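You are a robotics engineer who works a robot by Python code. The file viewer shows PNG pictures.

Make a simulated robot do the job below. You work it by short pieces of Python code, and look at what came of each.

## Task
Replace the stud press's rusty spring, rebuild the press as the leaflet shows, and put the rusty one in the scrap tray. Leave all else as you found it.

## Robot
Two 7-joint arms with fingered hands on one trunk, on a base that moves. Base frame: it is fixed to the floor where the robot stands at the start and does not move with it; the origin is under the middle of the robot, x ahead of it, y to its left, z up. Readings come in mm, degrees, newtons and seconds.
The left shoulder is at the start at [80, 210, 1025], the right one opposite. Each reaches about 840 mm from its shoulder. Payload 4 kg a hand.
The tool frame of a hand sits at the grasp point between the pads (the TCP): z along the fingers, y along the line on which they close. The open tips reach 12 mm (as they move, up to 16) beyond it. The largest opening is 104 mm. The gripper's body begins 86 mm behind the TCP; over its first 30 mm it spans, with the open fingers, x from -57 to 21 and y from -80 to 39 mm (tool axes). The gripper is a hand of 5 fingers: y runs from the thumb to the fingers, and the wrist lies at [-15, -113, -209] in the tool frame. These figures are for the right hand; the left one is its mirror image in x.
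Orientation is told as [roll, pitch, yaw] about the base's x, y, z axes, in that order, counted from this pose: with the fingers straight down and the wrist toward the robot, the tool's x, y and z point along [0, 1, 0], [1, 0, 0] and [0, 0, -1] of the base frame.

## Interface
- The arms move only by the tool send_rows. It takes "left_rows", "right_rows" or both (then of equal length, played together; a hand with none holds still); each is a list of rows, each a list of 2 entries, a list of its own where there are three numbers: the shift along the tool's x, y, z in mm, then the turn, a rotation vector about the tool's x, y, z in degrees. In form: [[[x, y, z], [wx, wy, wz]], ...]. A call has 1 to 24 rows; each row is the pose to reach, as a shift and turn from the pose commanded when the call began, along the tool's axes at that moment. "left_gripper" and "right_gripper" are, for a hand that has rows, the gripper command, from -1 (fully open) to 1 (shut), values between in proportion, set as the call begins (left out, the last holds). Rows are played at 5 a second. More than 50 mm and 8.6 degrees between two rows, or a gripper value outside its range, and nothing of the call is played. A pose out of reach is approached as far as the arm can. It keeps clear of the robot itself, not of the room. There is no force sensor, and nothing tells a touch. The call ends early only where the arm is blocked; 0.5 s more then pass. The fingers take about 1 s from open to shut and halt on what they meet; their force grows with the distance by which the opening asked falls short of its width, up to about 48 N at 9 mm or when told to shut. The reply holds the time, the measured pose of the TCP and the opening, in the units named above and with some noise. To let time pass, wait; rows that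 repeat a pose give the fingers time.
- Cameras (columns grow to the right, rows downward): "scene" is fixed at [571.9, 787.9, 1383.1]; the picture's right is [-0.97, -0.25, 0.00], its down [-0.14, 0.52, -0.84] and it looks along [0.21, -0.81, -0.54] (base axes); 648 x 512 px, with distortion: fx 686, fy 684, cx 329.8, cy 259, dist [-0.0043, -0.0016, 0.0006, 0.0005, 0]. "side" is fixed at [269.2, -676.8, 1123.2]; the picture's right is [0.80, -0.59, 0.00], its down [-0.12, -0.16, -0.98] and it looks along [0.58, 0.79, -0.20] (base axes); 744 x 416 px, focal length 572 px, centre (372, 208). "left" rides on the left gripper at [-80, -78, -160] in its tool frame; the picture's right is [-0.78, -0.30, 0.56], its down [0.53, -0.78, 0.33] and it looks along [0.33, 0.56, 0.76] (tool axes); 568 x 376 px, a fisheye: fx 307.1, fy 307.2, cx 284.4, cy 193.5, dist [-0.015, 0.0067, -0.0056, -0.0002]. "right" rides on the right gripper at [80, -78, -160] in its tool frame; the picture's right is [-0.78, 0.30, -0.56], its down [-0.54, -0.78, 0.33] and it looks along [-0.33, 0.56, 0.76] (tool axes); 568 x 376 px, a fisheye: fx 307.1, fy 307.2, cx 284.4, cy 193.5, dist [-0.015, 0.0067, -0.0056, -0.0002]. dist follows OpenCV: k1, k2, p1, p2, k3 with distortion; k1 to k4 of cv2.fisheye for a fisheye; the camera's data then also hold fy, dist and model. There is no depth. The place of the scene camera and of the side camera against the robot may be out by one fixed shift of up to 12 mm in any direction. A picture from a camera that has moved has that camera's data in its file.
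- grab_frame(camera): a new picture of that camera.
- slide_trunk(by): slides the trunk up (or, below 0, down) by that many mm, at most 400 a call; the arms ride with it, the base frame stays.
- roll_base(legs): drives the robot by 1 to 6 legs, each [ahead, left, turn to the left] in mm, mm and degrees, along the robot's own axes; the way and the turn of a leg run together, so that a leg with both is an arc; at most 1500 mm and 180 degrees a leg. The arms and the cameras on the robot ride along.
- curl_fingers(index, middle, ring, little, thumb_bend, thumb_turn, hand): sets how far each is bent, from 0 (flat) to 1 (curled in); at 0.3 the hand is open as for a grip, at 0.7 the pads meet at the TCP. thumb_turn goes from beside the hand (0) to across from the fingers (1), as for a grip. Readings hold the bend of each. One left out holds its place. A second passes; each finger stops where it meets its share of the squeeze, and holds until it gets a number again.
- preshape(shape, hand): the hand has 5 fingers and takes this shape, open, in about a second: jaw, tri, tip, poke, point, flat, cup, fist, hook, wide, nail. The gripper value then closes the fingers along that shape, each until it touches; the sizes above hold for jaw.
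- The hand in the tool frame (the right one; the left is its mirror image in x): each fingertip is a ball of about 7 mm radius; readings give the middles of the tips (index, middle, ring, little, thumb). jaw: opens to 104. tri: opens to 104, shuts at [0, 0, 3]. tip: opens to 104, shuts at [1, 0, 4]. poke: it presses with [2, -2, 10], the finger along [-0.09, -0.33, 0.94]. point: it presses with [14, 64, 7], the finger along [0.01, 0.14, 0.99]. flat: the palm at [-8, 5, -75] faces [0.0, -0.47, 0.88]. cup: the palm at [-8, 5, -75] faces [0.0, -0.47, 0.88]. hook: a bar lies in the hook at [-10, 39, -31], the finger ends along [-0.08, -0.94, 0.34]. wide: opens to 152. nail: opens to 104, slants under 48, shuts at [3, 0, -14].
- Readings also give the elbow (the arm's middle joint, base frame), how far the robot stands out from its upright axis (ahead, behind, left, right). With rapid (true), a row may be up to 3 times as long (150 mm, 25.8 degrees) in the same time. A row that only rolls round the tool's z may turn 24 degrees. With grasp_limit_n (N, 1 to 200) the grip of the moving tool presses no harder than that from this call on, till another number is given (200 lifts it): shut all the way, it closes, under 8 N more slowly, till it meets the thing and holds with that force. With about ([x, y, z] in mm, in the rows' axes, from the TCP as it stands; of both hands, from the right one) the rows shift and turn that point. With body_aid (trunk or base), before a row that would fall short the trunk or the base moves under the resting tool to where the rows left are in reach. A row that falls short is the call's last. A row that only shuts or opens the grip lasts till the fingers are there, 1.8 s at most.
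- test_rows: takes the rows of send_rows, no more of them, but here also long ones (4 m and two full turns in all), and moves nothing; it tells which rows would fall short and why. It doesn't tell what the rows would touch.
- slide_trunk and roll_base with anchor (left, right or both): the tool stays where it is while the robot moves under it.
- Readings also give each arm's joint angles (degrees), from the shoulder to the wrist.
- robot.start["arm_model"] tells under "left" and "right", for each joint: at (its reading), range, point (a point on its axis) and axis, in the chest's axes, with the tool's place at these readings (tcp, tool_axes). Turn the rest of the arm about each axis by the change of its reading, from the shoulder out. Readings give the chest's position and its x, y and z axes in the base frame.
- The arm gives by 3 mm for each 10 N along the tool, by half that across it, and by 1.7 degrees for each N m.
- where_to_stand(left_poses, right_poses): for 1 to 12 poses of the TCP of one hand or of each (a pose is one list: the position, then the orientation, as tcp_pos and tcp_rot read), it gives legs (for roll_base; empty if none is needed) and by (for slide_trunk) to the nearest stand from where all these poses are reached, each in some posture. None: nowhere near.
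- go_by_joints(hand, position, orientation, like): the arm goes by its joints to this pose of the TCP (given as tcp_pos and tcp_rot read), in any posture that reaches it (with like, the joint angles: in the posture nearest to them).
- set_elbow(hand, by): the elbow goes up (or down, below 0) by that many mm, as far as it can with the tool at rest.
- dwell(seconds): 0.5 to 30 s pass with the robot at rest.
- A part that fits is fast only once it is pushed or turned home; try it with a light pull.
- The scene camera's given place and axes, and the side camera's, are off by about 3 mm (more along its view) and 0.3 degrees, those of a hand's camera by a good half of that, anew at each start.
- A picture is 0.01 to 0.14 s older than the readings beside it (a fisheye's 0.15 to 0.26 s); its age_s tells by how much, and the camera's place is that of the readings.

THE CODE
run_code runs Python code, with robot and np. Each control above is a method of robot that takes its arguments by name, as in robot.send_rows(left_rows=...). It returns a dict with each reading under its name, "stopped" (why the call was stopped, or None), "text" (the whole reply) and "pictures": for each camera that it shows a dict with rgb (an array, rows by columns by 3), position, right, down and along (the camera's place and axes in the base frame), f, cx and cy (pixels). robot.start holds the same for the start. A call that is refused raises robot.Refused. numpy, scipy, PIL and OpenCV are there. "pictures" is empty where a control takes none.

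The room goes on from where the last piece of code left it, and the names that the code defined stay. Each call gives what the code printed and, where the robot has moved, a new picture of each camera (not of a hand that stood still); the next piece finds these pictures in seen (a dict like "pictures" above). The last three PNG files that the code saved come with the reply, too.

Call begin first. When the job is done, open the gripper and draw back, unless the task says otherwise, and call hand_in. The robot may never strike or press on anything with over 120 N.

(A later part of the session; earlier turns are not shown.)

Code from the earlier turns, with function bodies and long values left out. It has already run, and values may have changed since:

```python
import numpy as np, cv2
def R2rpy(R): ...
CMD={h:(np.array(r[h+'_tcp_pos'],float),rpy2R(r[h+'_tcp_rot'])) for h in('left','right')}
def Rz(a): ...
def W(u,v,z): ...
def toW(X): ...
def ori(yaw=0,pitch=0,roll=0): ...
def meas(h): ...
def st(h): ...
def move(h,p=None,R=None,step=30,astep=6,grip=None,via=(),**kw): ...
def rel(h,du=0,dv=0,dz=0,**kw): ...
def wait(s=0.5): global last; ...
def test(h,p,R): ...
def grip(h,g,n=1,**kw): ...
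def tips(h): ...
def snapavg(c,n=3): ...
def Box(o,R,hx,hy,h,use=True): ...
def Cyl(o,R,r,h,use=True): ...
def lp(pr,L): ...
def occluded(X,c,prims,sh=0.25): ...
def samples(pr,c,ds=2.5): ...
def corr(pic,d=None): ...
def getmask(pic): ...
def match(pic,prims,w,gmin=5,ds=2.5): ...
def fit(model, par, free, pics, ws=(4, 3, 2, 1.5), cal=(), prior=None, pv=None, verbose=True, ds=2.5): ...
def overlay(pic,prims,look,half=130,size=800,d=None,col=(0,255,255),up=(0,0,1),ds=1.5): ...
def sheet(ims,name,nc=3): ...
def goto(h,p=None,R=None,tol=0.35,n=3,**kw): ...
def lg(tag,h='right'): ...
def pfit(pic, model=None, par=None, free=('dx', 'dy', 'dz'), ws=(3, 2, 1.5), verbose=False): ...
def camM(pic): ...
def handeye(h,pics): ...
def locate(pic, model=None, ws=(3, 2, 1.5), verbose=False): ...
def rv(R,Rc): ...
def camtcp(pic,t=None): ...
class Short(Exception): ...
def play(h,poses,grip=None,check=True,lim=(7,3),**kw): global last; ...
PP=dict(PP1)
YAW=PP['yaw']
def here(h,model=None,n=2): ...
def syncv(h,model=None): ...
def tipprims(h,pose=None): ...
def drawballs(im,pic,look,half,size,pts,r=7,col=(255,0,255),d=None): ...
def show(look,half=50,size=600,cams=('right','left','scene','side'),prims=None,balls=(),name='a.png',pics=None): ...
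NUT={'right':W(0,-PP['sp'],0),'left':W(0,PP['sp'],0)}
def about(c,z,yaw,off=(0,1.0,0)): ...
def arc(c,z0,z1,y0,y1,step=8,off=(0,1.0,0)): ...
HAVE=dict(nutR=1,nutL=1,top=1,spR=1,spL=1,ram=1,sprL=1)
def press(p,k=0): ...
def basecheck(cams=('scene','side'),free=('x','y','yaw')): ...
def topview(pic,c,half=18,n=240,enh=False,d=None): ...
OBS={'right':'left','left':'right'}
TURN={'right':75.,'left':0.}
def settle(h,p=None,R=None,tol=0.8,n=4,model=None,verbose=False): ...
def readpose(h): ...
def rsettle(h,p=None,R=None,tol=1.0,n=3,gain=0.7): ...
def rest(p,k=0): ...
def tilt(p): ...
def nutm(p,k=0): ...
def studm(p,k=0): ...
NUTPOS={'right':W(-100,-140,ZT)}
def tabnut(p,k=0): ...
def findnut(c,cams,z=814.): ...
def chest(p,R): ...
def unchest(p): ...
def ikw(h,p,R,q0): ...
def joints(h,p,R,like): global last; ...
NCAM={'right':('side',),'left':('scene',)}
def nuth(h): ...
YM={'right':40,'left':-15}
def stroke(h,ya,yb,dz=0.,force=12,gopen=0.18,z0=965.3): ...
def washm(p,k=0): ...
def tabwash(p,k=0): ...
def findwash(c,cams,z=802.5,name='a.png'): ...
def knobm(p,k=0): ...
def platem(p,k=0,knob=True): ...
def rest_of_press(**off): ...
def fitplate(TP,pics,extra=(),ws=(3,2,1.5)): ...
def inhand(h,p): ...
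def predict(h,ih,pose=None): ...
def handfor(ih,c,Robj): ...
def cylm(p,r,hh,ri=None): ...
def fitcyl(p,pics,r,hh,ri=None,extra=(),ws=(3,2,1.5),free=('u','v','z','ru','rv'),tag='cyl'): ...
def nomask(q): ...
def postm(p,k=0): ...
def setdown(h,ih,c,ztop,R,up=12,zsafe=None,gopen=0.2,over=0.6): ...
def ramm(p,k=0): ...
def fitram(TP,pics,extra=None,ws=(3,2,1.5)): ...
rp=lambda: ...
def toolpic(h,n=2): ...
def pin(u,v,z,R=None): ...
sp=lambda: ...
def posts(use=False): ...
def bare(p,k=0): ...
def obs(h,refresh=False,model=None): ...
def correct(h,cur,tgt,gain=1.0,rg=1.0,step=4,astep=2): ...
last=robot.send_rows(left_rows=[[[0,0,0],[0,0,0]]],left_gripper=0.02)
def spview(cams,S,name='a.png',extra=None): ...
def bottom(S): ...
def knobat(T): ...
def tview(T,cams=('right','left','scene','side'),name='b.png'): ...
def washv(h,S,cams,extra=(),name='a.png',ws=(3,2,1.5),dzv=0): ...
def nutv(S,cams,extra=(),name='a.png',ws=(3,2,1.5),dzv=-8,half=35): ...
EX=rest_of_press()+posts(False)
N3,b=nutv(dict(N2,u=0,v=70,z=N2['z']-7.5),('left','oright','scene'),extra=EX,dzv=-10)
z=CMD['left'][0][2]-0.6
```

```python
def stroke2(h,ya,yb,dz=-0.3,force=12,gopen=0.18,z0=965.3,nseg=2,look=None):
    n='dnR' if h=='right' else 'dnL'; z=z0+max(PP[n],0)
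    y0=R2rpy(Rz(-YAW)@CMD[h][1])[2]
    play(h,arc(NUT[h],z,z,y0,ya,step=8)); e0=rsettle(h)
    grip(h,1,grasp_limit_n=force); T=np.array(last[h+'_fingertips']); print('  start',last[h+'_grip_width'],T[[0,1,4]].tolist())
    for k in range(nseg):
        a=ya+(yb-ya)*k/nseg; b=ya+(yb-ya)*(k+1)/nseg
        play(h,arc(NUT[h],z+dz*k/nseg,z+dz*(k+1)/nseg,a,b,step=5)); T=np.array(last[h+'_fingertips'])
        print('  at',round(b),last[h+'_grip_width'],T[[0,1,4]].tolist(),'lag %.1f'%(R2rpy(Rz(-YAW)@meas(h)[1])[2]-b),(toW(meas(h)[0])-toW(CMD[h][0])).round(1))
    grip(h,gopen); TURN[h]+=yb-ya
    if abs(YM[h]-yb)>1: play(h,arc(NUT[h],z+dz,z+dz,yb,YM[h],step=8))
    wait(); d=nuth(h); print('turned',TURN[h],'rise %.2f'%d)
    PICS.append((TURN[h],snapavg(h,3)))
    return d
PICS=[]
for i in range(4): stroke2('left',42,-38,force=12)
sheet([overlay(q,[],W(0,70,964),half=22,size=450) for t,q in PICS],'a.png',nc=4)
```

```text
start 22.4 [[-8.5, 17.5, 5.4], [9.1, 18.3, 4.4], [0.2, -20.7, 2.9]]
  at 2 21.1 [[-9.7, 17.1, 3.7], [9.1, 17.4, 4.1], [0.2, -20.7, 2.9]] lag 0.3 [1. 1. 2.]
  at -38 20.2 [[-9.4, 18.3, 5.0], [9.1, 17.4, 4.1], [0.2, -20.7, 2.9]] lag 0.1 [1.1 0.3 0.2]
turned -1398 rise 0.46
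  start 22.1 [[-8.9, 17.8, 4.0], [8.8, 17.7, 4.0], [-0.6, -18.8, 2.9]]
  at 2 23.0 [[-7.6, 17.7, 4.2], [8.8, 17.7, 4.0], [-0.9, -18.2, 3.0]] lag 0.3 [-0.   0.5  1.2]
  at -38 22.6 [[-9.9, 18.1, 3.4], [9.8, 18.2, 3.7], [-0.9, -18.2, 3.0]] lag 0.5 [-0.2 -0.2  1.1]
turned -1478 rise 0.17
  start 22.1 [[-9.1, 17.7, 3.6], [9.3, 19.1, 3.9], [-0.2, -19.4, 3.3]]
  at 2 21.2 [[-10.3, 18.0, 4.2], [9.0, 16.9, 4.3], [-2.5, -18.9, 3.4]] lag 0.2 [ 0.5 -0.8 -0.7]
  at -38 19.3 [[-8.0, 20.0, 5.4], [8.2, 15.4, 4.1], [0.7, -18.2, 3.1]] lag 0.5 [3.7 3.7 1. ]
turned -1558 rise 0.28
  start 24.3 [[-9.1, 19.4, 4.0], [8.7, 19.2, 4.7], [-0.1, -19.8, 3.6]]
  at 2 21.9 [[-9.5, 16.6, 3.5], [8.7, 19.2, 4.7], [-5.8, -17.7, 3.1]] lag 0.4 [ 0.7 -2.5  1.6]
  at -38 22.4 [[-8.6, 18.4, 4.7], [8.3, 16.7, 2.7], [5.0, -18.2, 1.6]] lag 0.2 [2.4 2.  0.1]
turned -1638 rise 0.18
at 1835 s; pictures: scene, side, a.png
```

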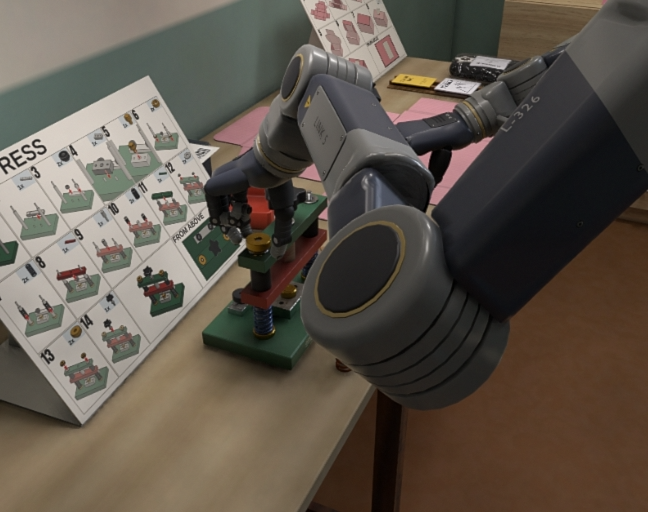

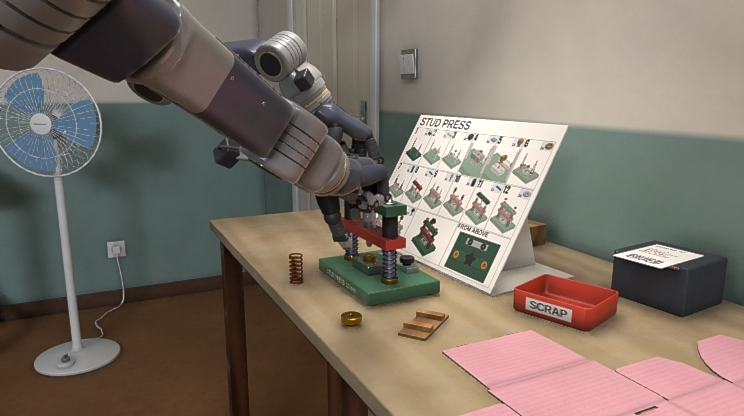

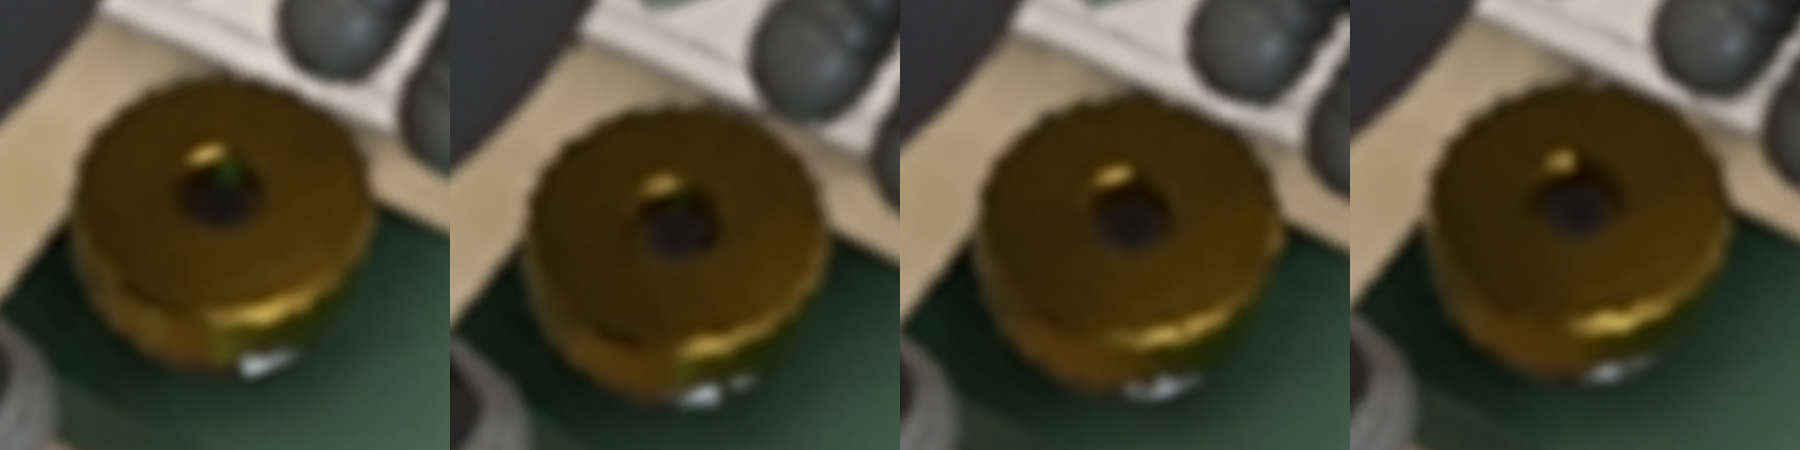

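```python
basecheck()
for i in range(2): stroke2('left',10,-26,dz=0,force=26,nseg=3)
basecheck()
show(W(0,70,962),half=35,size=500,cams=('left','right','scene'),pics={'right':obs('right')})
```

```text
press shift [0.42 0.12] yaw 0.09 {}
  start 20.5 [[-8.1, 17.8, 3.9], [8.8, 19.3, 4.6], [-0.1, -17.4, 2.7]]
  at -2 19.9 [[-8.1, 17.8, 3.9], [8.9, 16.7, 2.8], [-3.3, -18.3, 3.0]] lag -0.0 [ 0.5  0.6 -0.5]
  at -14 20.2 [[-8.1, 17.8, 3.9], [10.6, 17.2, 3.3], [-4.4, -17.6, 2.3]] lag 0.2 [-0.9 -0.6  0.8]
  at -26 19.3 [[-8.3, 17.0, 3.9], [10.6, 17.2, 3.3], [-3.1, -17.8, 3.4]] lag 0.6 [-1.2 -1.3  1. ]
turned -1674 rise 0.27
  start 22.5 [[-8.7, 19.2, 4.6], [9.5, 18.8, 4.1], [0.0, -18.2, 3.6]]
  at -2 20.1 [[-8.7, 19.2, 4.6], [10.0, 18.0, 4.0], [-4.2, -17.5, 3.1]] lag 0.6 [-0.1  1.1  0.3]
  at -14 19.6 [[-8.7, 19.2, 4.6], [10.3, 16.0, 2.9], [-1.2, -18.0, 3.1]] lag 0.6 [ 0.2  3.2 -0.8]
left t 1853.1 W [  5.8  74.1 968. ] rpy [  0.6  -0.3 -25.2] err [6.7 3.5 2.4] [ 0.4 -0.5  0.8] grip 7.6 q [ 40  51 -90  92  32 -58  31] stopped None
Traceback (most recent call last):
  File "code130", line 2, in <module>
    for i in range(2): stroke2('left',10,-26,dz=0,force=26,nseg=3)
                       ~~~~~~~^^^^^^^^^^^^^^^^^^^^^^^^^^^^^^^^^^^^
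  File "code129", line 8, in stroke2
    play(h,arc(NUT[h],z+dz*k/nseg,z+dz*(k+1)/nseg,a,b,step=5)); T=np.array(last[h+'_fingertips'])
    ~~~~^^^^^^^^^^^^^^^^^^^^^^^^^^^^^^^^^^^^^^^^^^^^^^^^^^^^^^
  File "code20", line 16, in play
    st(h); sync(h); raise Short('off by %.1f mm %.1f deg: %s'%(e,an,last['text'][:300]))
                    ^^^^^^^^^^^^^^^^^^^^^^^^^^^^^^^^^^^^^^^^^^^^^^^^^^^^^^^^^^^^^^^^^^^^
Short: off by 7.9 mm 1.0 deg: t: 1853.1
left_tcp_pos: [829.9, 141.6, 968.0]
left_tcp_rot: [0.6, -0.3, -34.6]
left_grip_width: 7.6
left_shape: tri
left_bend: [0.64, 0.7, 1.0, 1.0, 0.71, 1.0]
left_fingertips: [[-6.7, 15.1, 4.0], [10.3, 9.2, 3.1], [24.5, -3.5, -66.0], [37.0, -6.4, -70.4], [10.1, 6.0, -5.7]]
left_joint angles: [39.9
at 1853 s; pictures: scene, left, side
```

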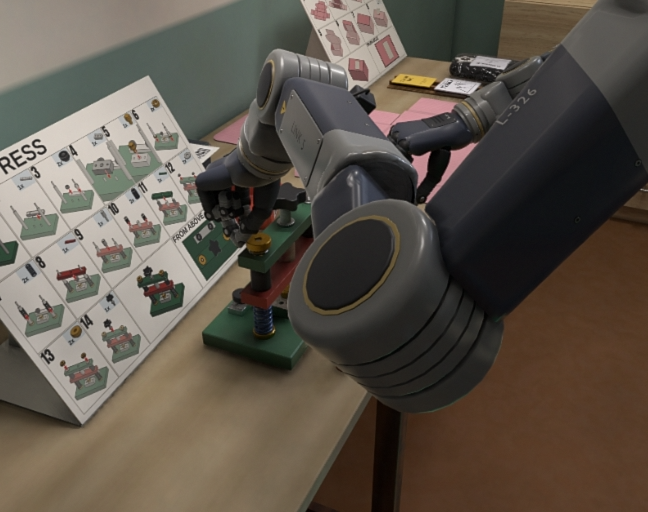

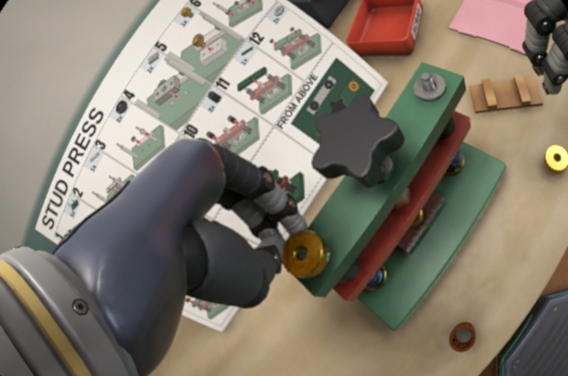

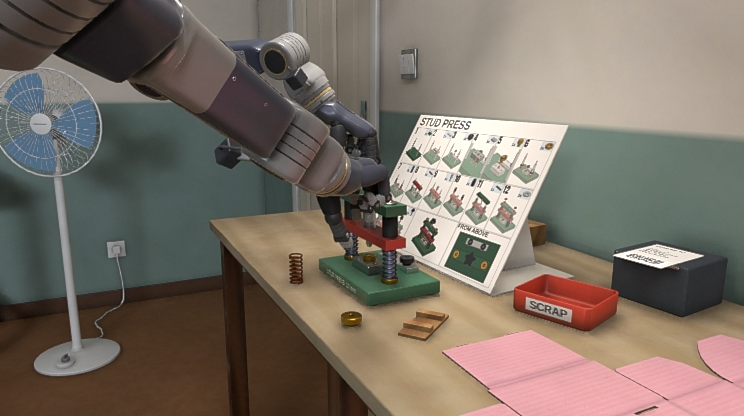

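```python
CMD['left']=about(NUT['left'],965.3+max(PP['dnL'],0),-26)
last=robot.send_rows(left_rows=[[[0,0,-1],[0,0,0]]],left_gripper=0.8,grasp_limit_n=3); CMD['left']=(CMD['left'][0]+[0,0,1],CMD['left'][1])
st('left'); tips('left')
rel('left',dz=24,step=3,lim=(10,3)); wait(); st('left')
grip('left',0.18,grasp_limit_n=12); wait(); tips('left')
move('left',*about(NUT['left'],995,-15)); wait()
print('rise',nuth('left')); basecheck()
show(W(0,70,962),half=35,size=500,cams=('left','right','scene'),pics={'right':obs('right')})
```

```text
left t 1853.8 W [  7.   75.7 970.5] rpy [  0.7  -0.5 -25.2] err [7.9 5.1 3.9] [ 0.4 -0.8  0.8] grip 9.1 q [ 40  51 -90  92  32 -58  31] stopped None
tri 9.1 [0.62, 0.66, 0.98, 0.98, 0.76, 1.0] [[-9.5, 16.3, 3.8], [9.5, 11.5, 4.4], [24.4, -6.4, -60.0], [35.9, -7.7, -64.3], [9.5, 3.2, -3.9]]
left t 1856.4 W [ -0.9  72.5 991.5] rpy [  0.    0.3 -25.9] err [-0.   1.8  0.9] [0.1 0.3 0.1] grip 8.4 q [ 40  54 -89  95  36 -61  31] stopped None
tri 40.7 [0.53, 0.54, 0.95, 0.96, 0.55, 1.0] [[-9.5, 27.9, 4.2], [8.7, 28.1, 3.8], [24.4, -6.9, -55.7], [35.8, -7.6, -62.5], [0.5, -29.0, 3.4]]
rise 0.13365481894534653
press shift [ 0.29 -0.02] yaw -0.08 {}
at 1859 s; pictures: scene, left, side, a.png
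```

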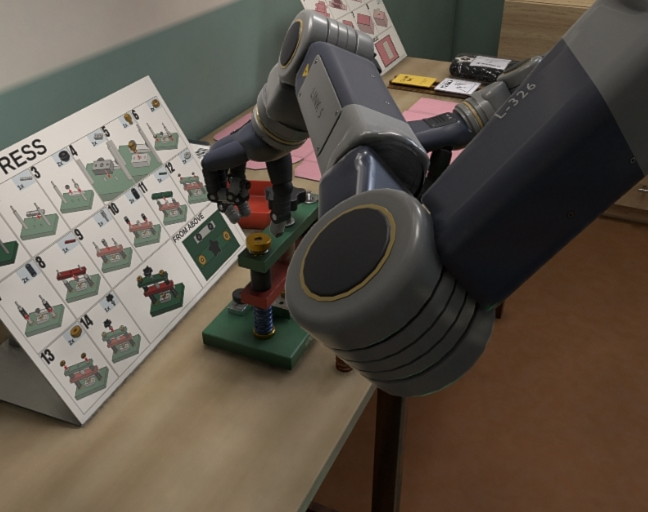

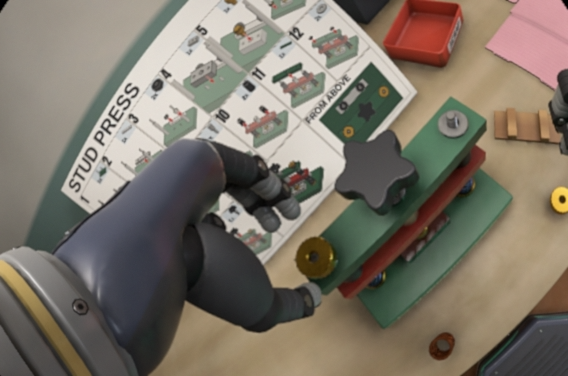

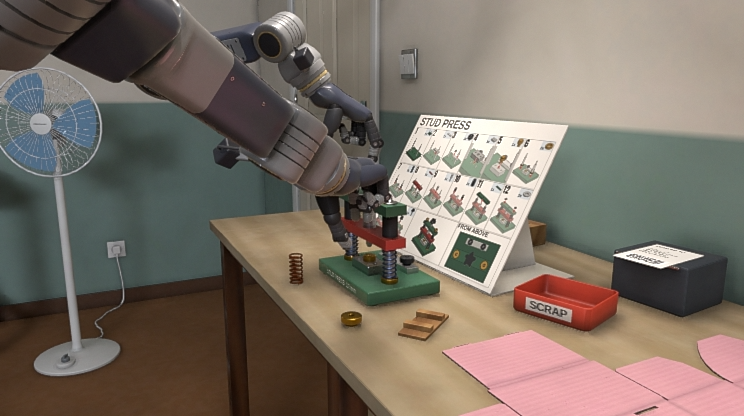

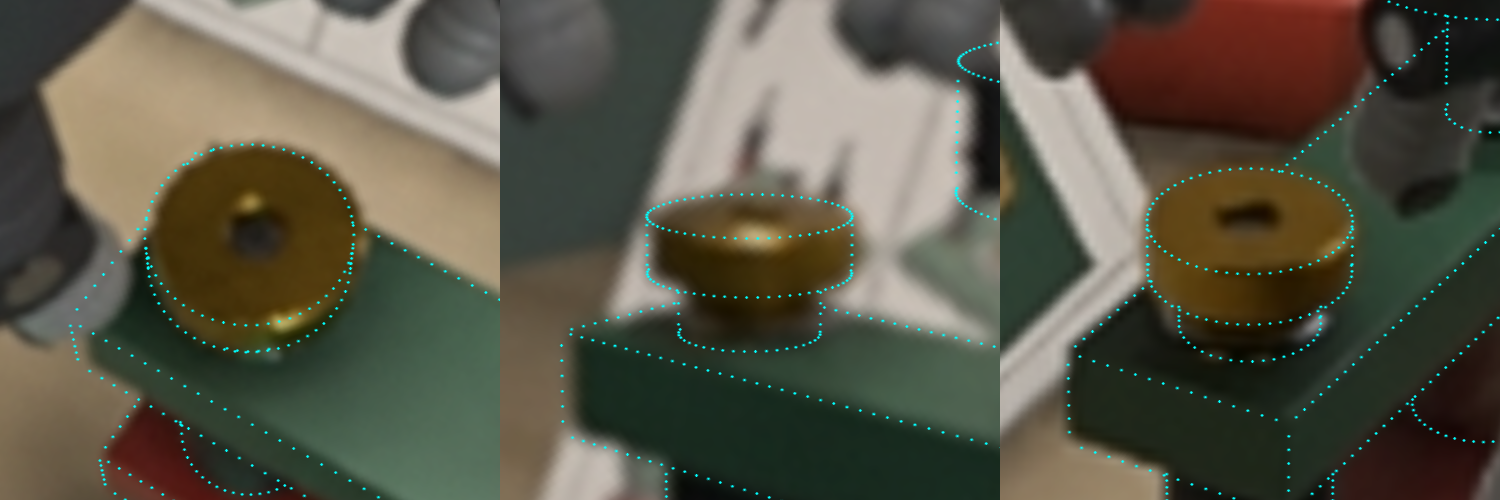

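```python
EX=rest_of_press(nutL=0)
N5,b=nutv(dict(u=0,v=70,z=967,ru=0,rv=0),('left','oright','scene'),extra=EX,dzv=-8)
NUT['left']=W(N5['u'],N5['v'],0)
move('left',*about(NUT['left'],975,-5),step=6)
stroke2('left',0,-14,dz=0,force=24,nseg=2)
rel('left',dz=45,step=10); wait(); print(nuth('left'))
```

```text
nut {'u': 0.55, 'v': 68.9, 'z': 966.78, 'ru': 2.38, 'rv': -2.13} bottom [  1.07  69.48 952.8 ]
  start 20.7 [[-9.0, 16.1, 3.3], [9.8, 19.2, 3.0], [0.3, -18.0, 3.1]]
  at -7 20.2 [[-7.5, 17.2, 4.5], [10.4, 18.6, 2.8], [-3.7, -18.6, 2.9]] lag 0.1 [-0.7 -1.3  0.8]
  at -14 19.6 [[-8.6, 15.8, 3.1], [8.5, 18.0, 2.7], [-3.3, -17.7, 2.6]] lag 0.3 [-1.  -1.6  0.9]
turned -1688 rise 0.36
0.2443035388675758
at 1871 s; pictures: scene, left, side, a.png
```

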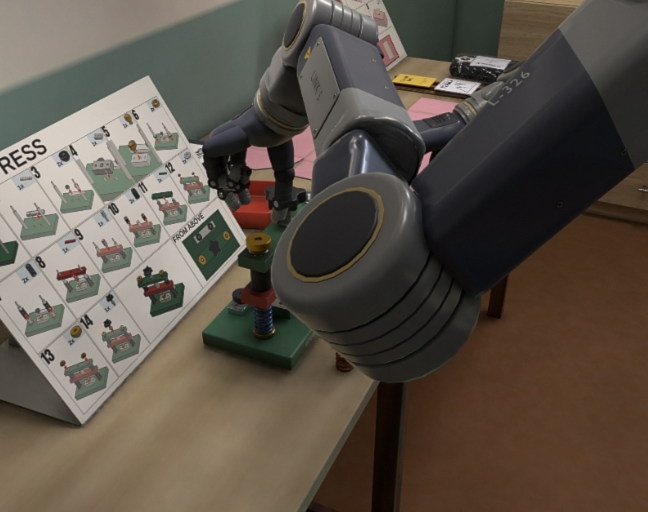

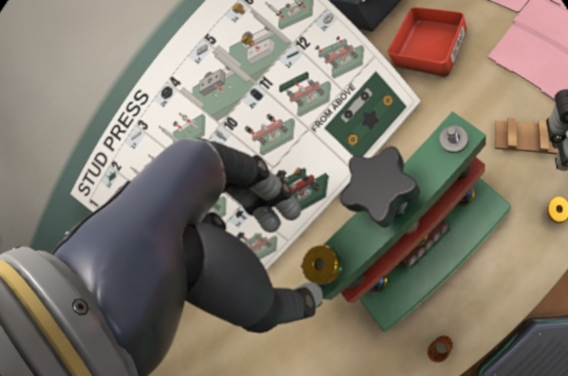

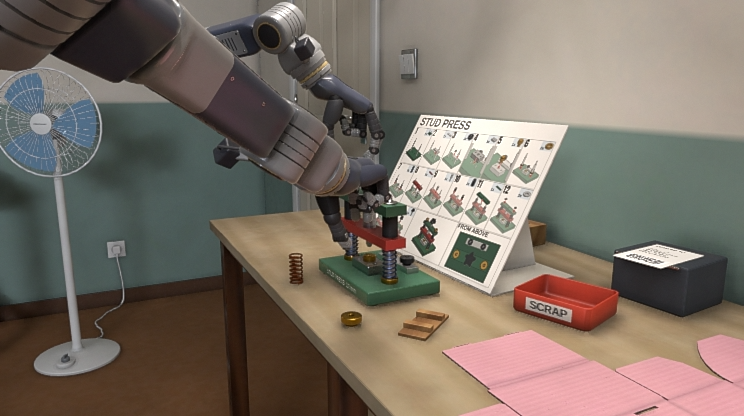

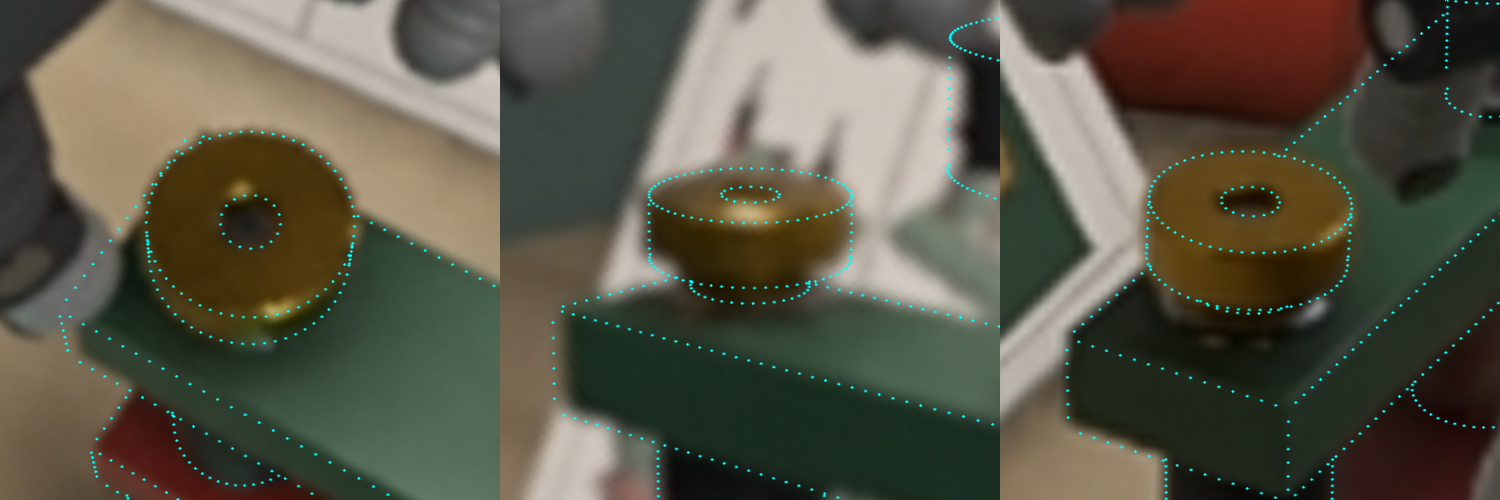

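```python
move('left',W(-70,270,1000),ori(-15),step=20,via=[(W(-40,150,1025),ori(-15))]); st('left')
move('left',W(-95,140,935),ori(-40,-27),step=20,via=[(W(-100,200,980),ori(-25,-12))]); st('left')
c=NUTPOS['right']
move('right',*about(c,960,10),step=15,via=[(W(-105,-150,965),ori(25,-12))]); st('right')
grip('right',0.18,grasp_limit_n=8)
move('right',*about(c,860,10),step=20); print(rsettle('right')); st('right')
NR=findnut(c,('right','scene','side'))
basecheck()
```

```text
left t 1874.4 W [ -70.   267.7 1001.2] rpy [ -0.2   0.2 -14.8] err [-0.  -2.3  1.2] [-0.1  0.2  0.2] grip 41.8 q [  85   57 -101  110   46  -56   16] stopped None
left t 1876.4 W [-96.2 139.5 935.9] rpy [ -0.3 -27.  -39.9] err [-1.2 -0.5  0.9] [-0.2  0.2 -0.1] grip 41.8 q [  87   55 -133  102   38   -1    3] stopped None
right t 1878.5 W [-101.8 -139.5  960.2] rpy [-0.1  0.3 10.2] err [-1.1  0.7  0.2] [-0.2  0.3  0.2] grip 42.1 q [  56   69 -123  115   18  -58   78] stopped None
[-0.47 -1.93  0.27]
right t 1882.7 W [-101.3 -142.6  861.6] rpy [-0.1 -0.2 10.2] err [-0.6 -2.5  1.6] [-0.1 -0.2  0.2] grip 42.8 q [  57   58 -132  100    2  -49   82] stopped None
rms [(119, 0.26), (63, 0.65), (134, 0.43)]
{'u': -99.89, 'v': -140.93, 'z': 814.07}
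press shift [0.42 0.  ] yaw 0.08 {}
at 1883 s; pictures: scene, right, left, side, a.png
```

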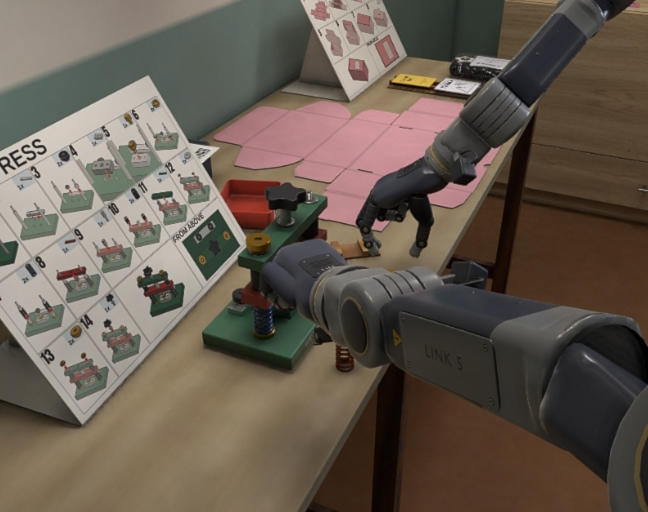

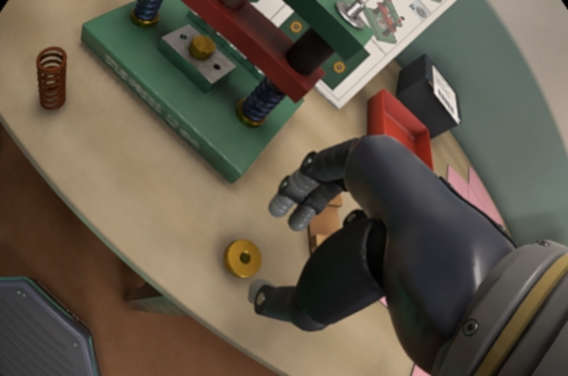

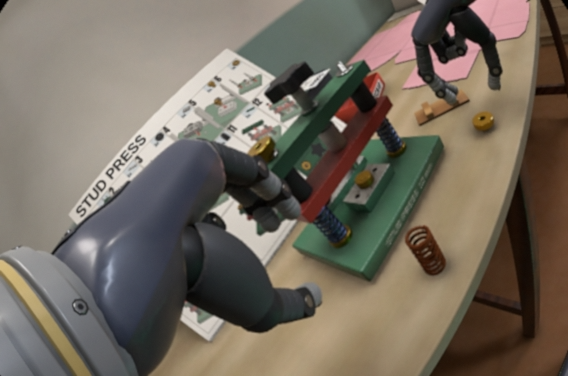

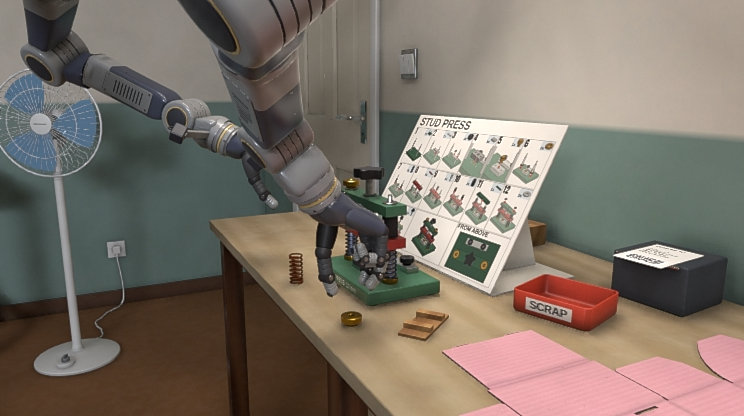

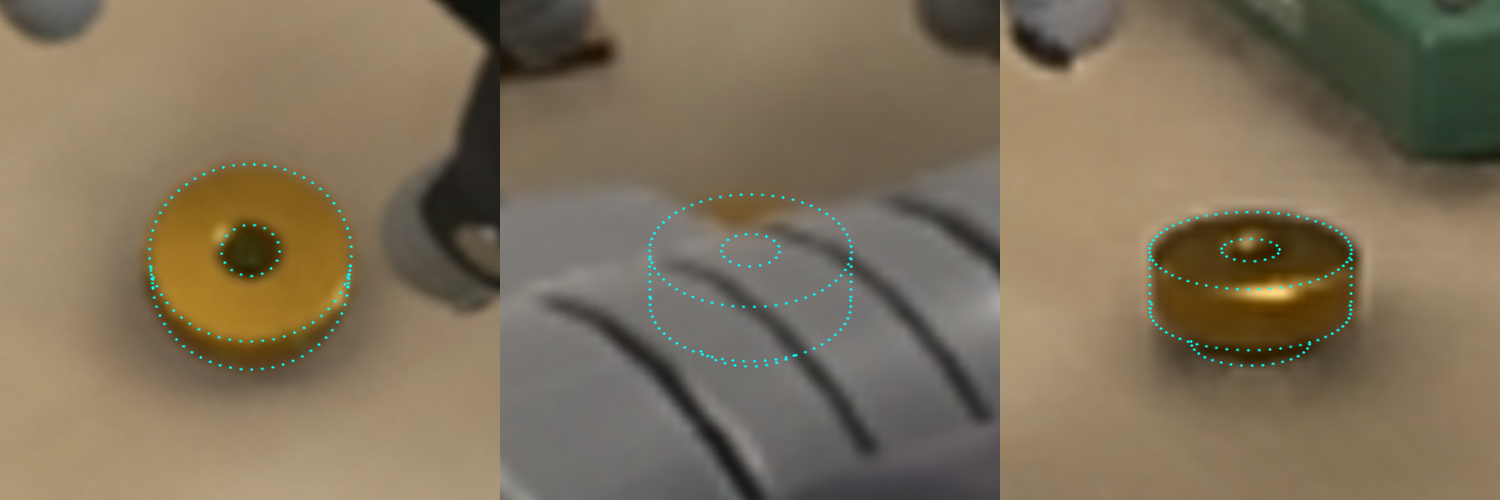

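```python
c=W(-99.8,-140.4,800)
move('right',*about(c,828,10),step=10); print(rsettle('right'))
move('right',*about(c,812.3,10),step=4); print(rsettle('right')); st('right')
grip('right',1,grasp_limit_n=8); wait(); tips('right')
rel('right',dz=30,step=8); wait(); tips('right'); st('right')
N1,b=nutv(dict(u=-99.8,v=-140.4,z=844,ru=0,rv=0),('right','left','side'),name='b.png',ws=(4,3,2,1.5))
ihN=inhand('right',N1); print(ihN[0])
assert 19<last['right_grip_width']<28
R=ori(10)
move('right',CMD['right'][0]*[1,1,0]+[0,0,1005],step=20)
p=W(0,-70.2,984)-R@np.array([0,1.0,-1.5])
move('right',p+[0,0,20],R,step=15); move('right',p,R,step=6); print(rsettle('right')); st('right'); tips('right')
EX=rest_of_press()+posts(False)
obs('left',True,lambda p:press(p))
N2,b=nutv(dict(u=0,v=-70.2,z=984,ru=0,rv=0),('right','oleft','scene','side'),extra=EX,ws=(4,3,2,1.5),dzv=-14)
```

```text
[-0.09  0.45 -1.11]
[ 0.1  -0.79 -0.39]
right t 1888.2 W [-101.2 -140.8  811.5] rpy [ 0.1 -0.2 10. ] err [-0.4 -0.2 -0.8] [ 0.1 -0.2 -0. ] grip 44.1 q [  56   51 -134   90   -4  -44   85] stopped None
tri 23.5 [0.62, 0.63, 0.99, 1.0, 0.59, 1.0] [[9.1, 16.4, 3.8], [-9.5, 17.1, 3.2], [-25.1, -6.5, -60.9], [-36.3, -6.9, -67.5], [0.4, -22.3, 2.6]]
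tri 22.8 [0.62, 0.63, 1.0, 1.0, 0.6, 1.0] [[9.1, 16.4, 3.8], [-9.5, 17.1, 3.2], [-24.8, -4.7, -65.0], [-36.5, -7.0, -69.5], [0.4, -22.3, 2.6]]
right t 1891.9 W [-102.  -142.9  842.5] rpy [-0.  -0.2 10. ] err [-1.2 -2.3  0.2] [ 0.  -0.2 -0. ] grip 22.8 q [  57   55 -133   96    0  -47   83] stopped None
nut {'u': -101.91, 'v': -143.97, 'z': 842.48, 'ru': 2.89, 'rv': 1.75} bottom [-102.33 -143.26  828.5 ]
[-0.93 -0.95 -0.35]
[-0.06  0.61 -0.04]
right t 1898.0 W [ -1.3 -70.8 982.5] rpy [-0.  -0.2 10. ] err [-0.3 -0.4  0. ] [ 0.  -0.2 -0. ] grip 22.6 q [  34   73 -108   96   34  -59   73] stopped None
tri 22.6 [0.63, 0.62, 1.0, 1.0, 0.6, 1.0] [[9.1, 16.4, 3.8], [-8.8, 16.9, 4.2], [-25.9, -5.4, -65.0], [-36.5, -7.0, -69.5], [-0.2, -22.5, 3.9]]
nut {'u': -1.65, 'v': -70.19, 'z': 983.83, 'ru': -0.13, 'rv': -1.03} bottom [ -1.4  -70.22 969.83]
at 1898 s; pictures: scene, right, side, b.png, a.png
```

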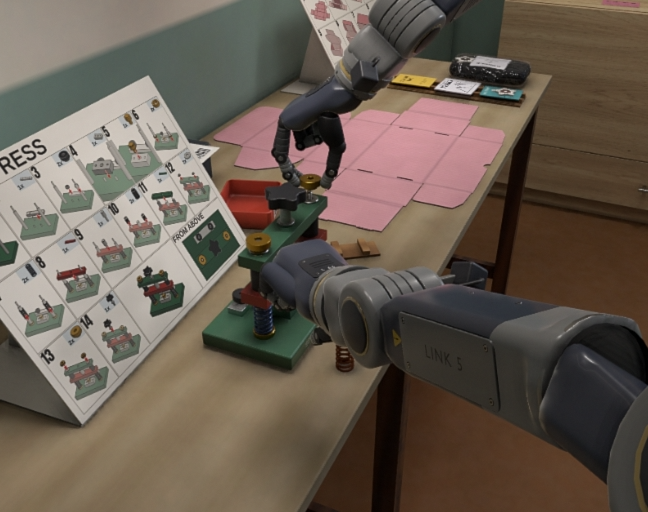

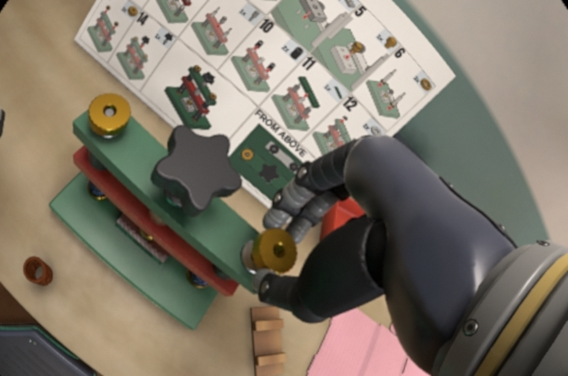

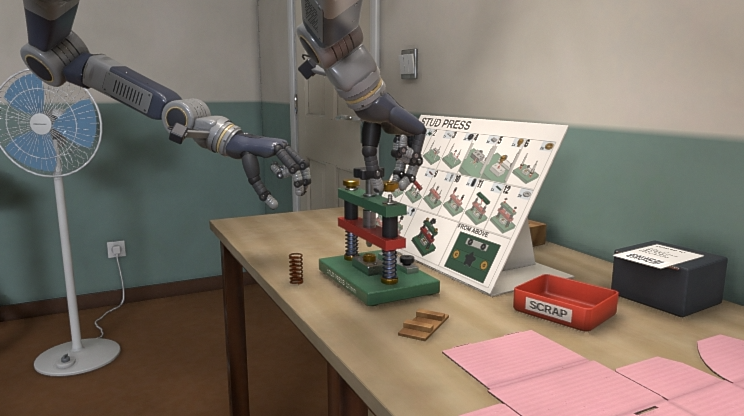

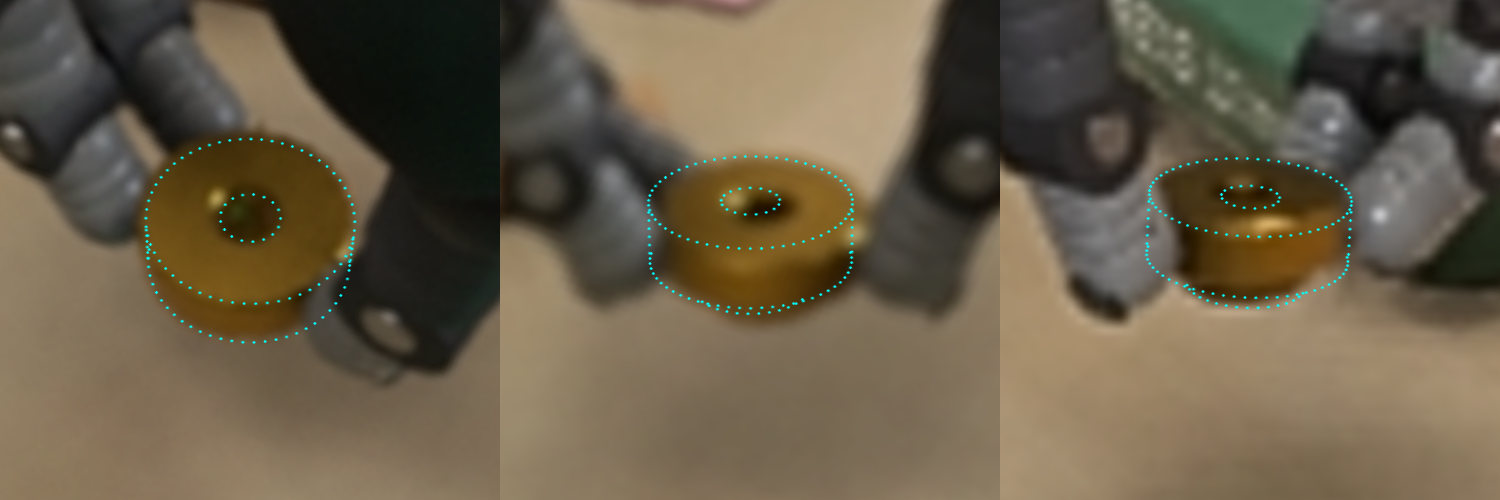

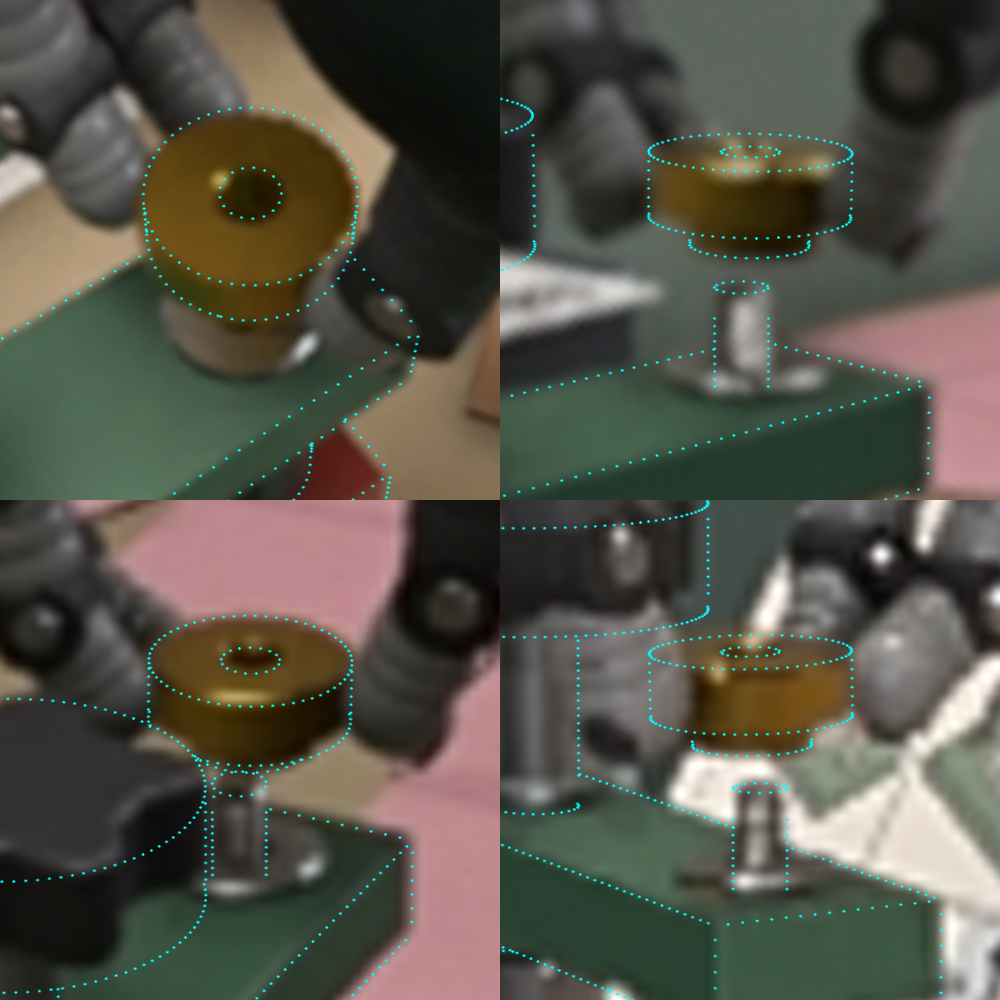

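```python
rel('right',du=1.2,dv=-0.3,dz=-3,step=1.5); wait(); st('right')
N2,b=nutv(dict(N2,u=-0.4,z=N2['z']-3),('right','oleft','scene','side'),extra=EX,dzv=-14)
e=np.array([b[0]+0.2,b[1]+70.5]); print(e)
if np.linalg.norm(e)<0.9:
    rel('right',du=-0.5*e[0],dv=-0.5*e[1],dz=-(N2['z']-975.3),step=1.1); wait(); st('right')
    N3,b=nutv(dict(N2,u=0,v=-70.3,z=975.5),('right','oleft','scene','side'),extra=EX,dzv=-10)
```

```text
right t 1899.5 W [ -1.8 -70.2 979.6] rpy [-0.  -0.2 10. ] err [-2.   0.5  0.1] [ 0.  -0.2 -0. ] grip 22.6 q [  34   73 -108   96   33  -59   74] stopped None
nut {'u': -1.75, 'v': -70.96, 'z': 979.82, 'ru': -1.12, 'rv': 0.38} bottom [ -1.84 -71.24 965.83]
[-1.64 -0.74]
at 1900 s; pictures: scene, right, side, a.png
```

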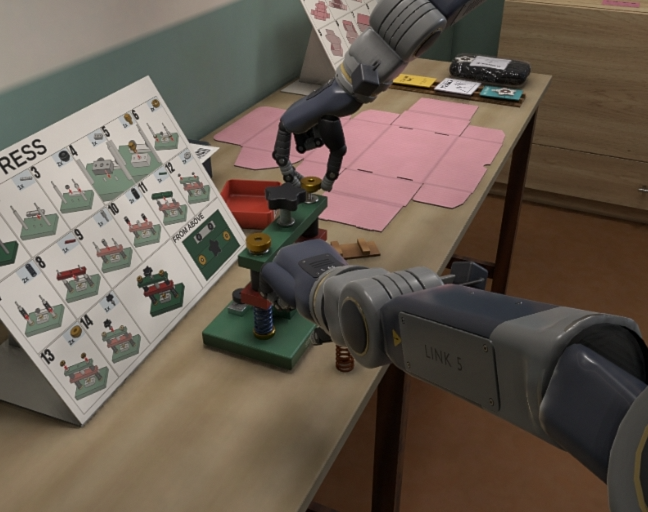

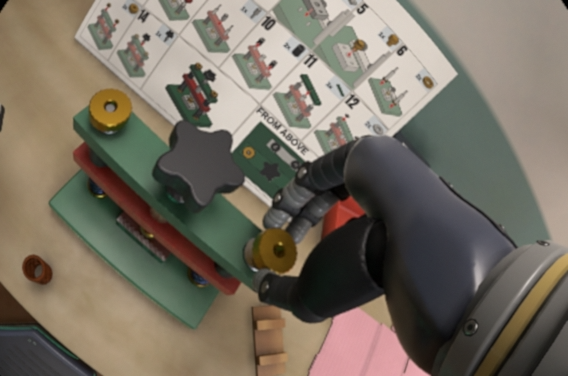

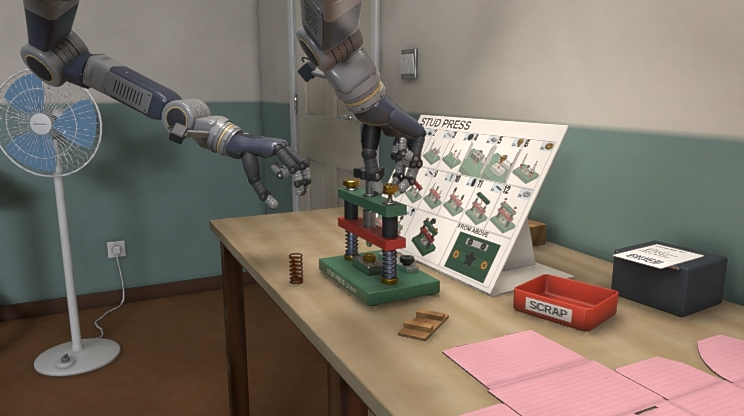

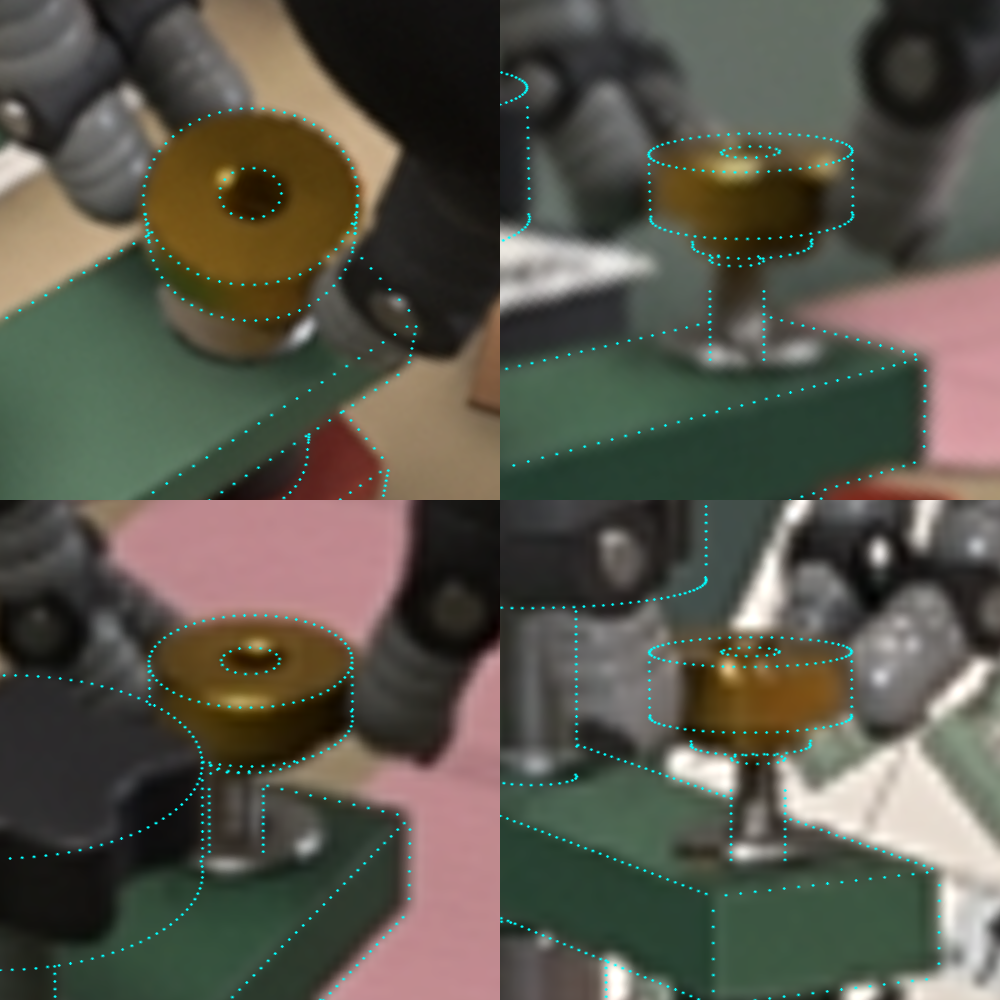

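```python
for k in range(4):
    rel('right',du=-0.85*e[0],dv=-0.85*e[1],dz=0.3 if k==0 else 0,step=1.5); wait(); st('right')
    N2,b=nutv(dict(N2,u=N2['u']-0.8*e[0],v=N2['v']-0.8*e[1]),('right','oleft','scene','side'),extra=EX,dzv=-14)
    e=np.array([b[0]+0.2,b[1]+70.4]); print(e)
    if np.linalg.norm(e)<0.8: break
if np.linalg.norm(e)<0.8:
    rel('right',du=-0.4*e[0],dv=-0.4*e[1],dz=-(N2['z']-975.3),step=1.0); wait(); st('right')
    N3,b=nutv(dict(N2,u=0,v=-70.3,z=975.5),('right','oleft','scene','side'),extra=EX,dzv=-10)
```

```text
right t 1900.7 W [  0.9 -70.3 979.5] rpy [-0.  -0.2 10. ] err [-0.7 -0.3 -0.3] [ 0.  -0.2 -0. ] grip 22.6 q [  34   73 -108   96   33  -58   73] stopped None
nut {'u': -0.1, 'v': -70.52, 'z': 980.23, 'ru': -0.21, 'rv': 0.17} bottom [ -0.14 -70.57 966.23]
[ 0.06 -0.17]
right t 1902.6 W [  1.8 -71.6 974.7] rpy [-0.  -0.2 10. ] err [ 0.2 -1.6 -0.2] [ 0.  -0.2 -0. ] grip 23.4 q [  34   72 -108   95   33  -58   73] stopped None
nut {'u': 1.21, 'v': -71.48, 'z': 975.54, 'ru': 0.61, 'rv': 0.09} bottom [  1.19 -71.33 961.54]
at 1903 s; pictures: scene, right, side, a.png
```

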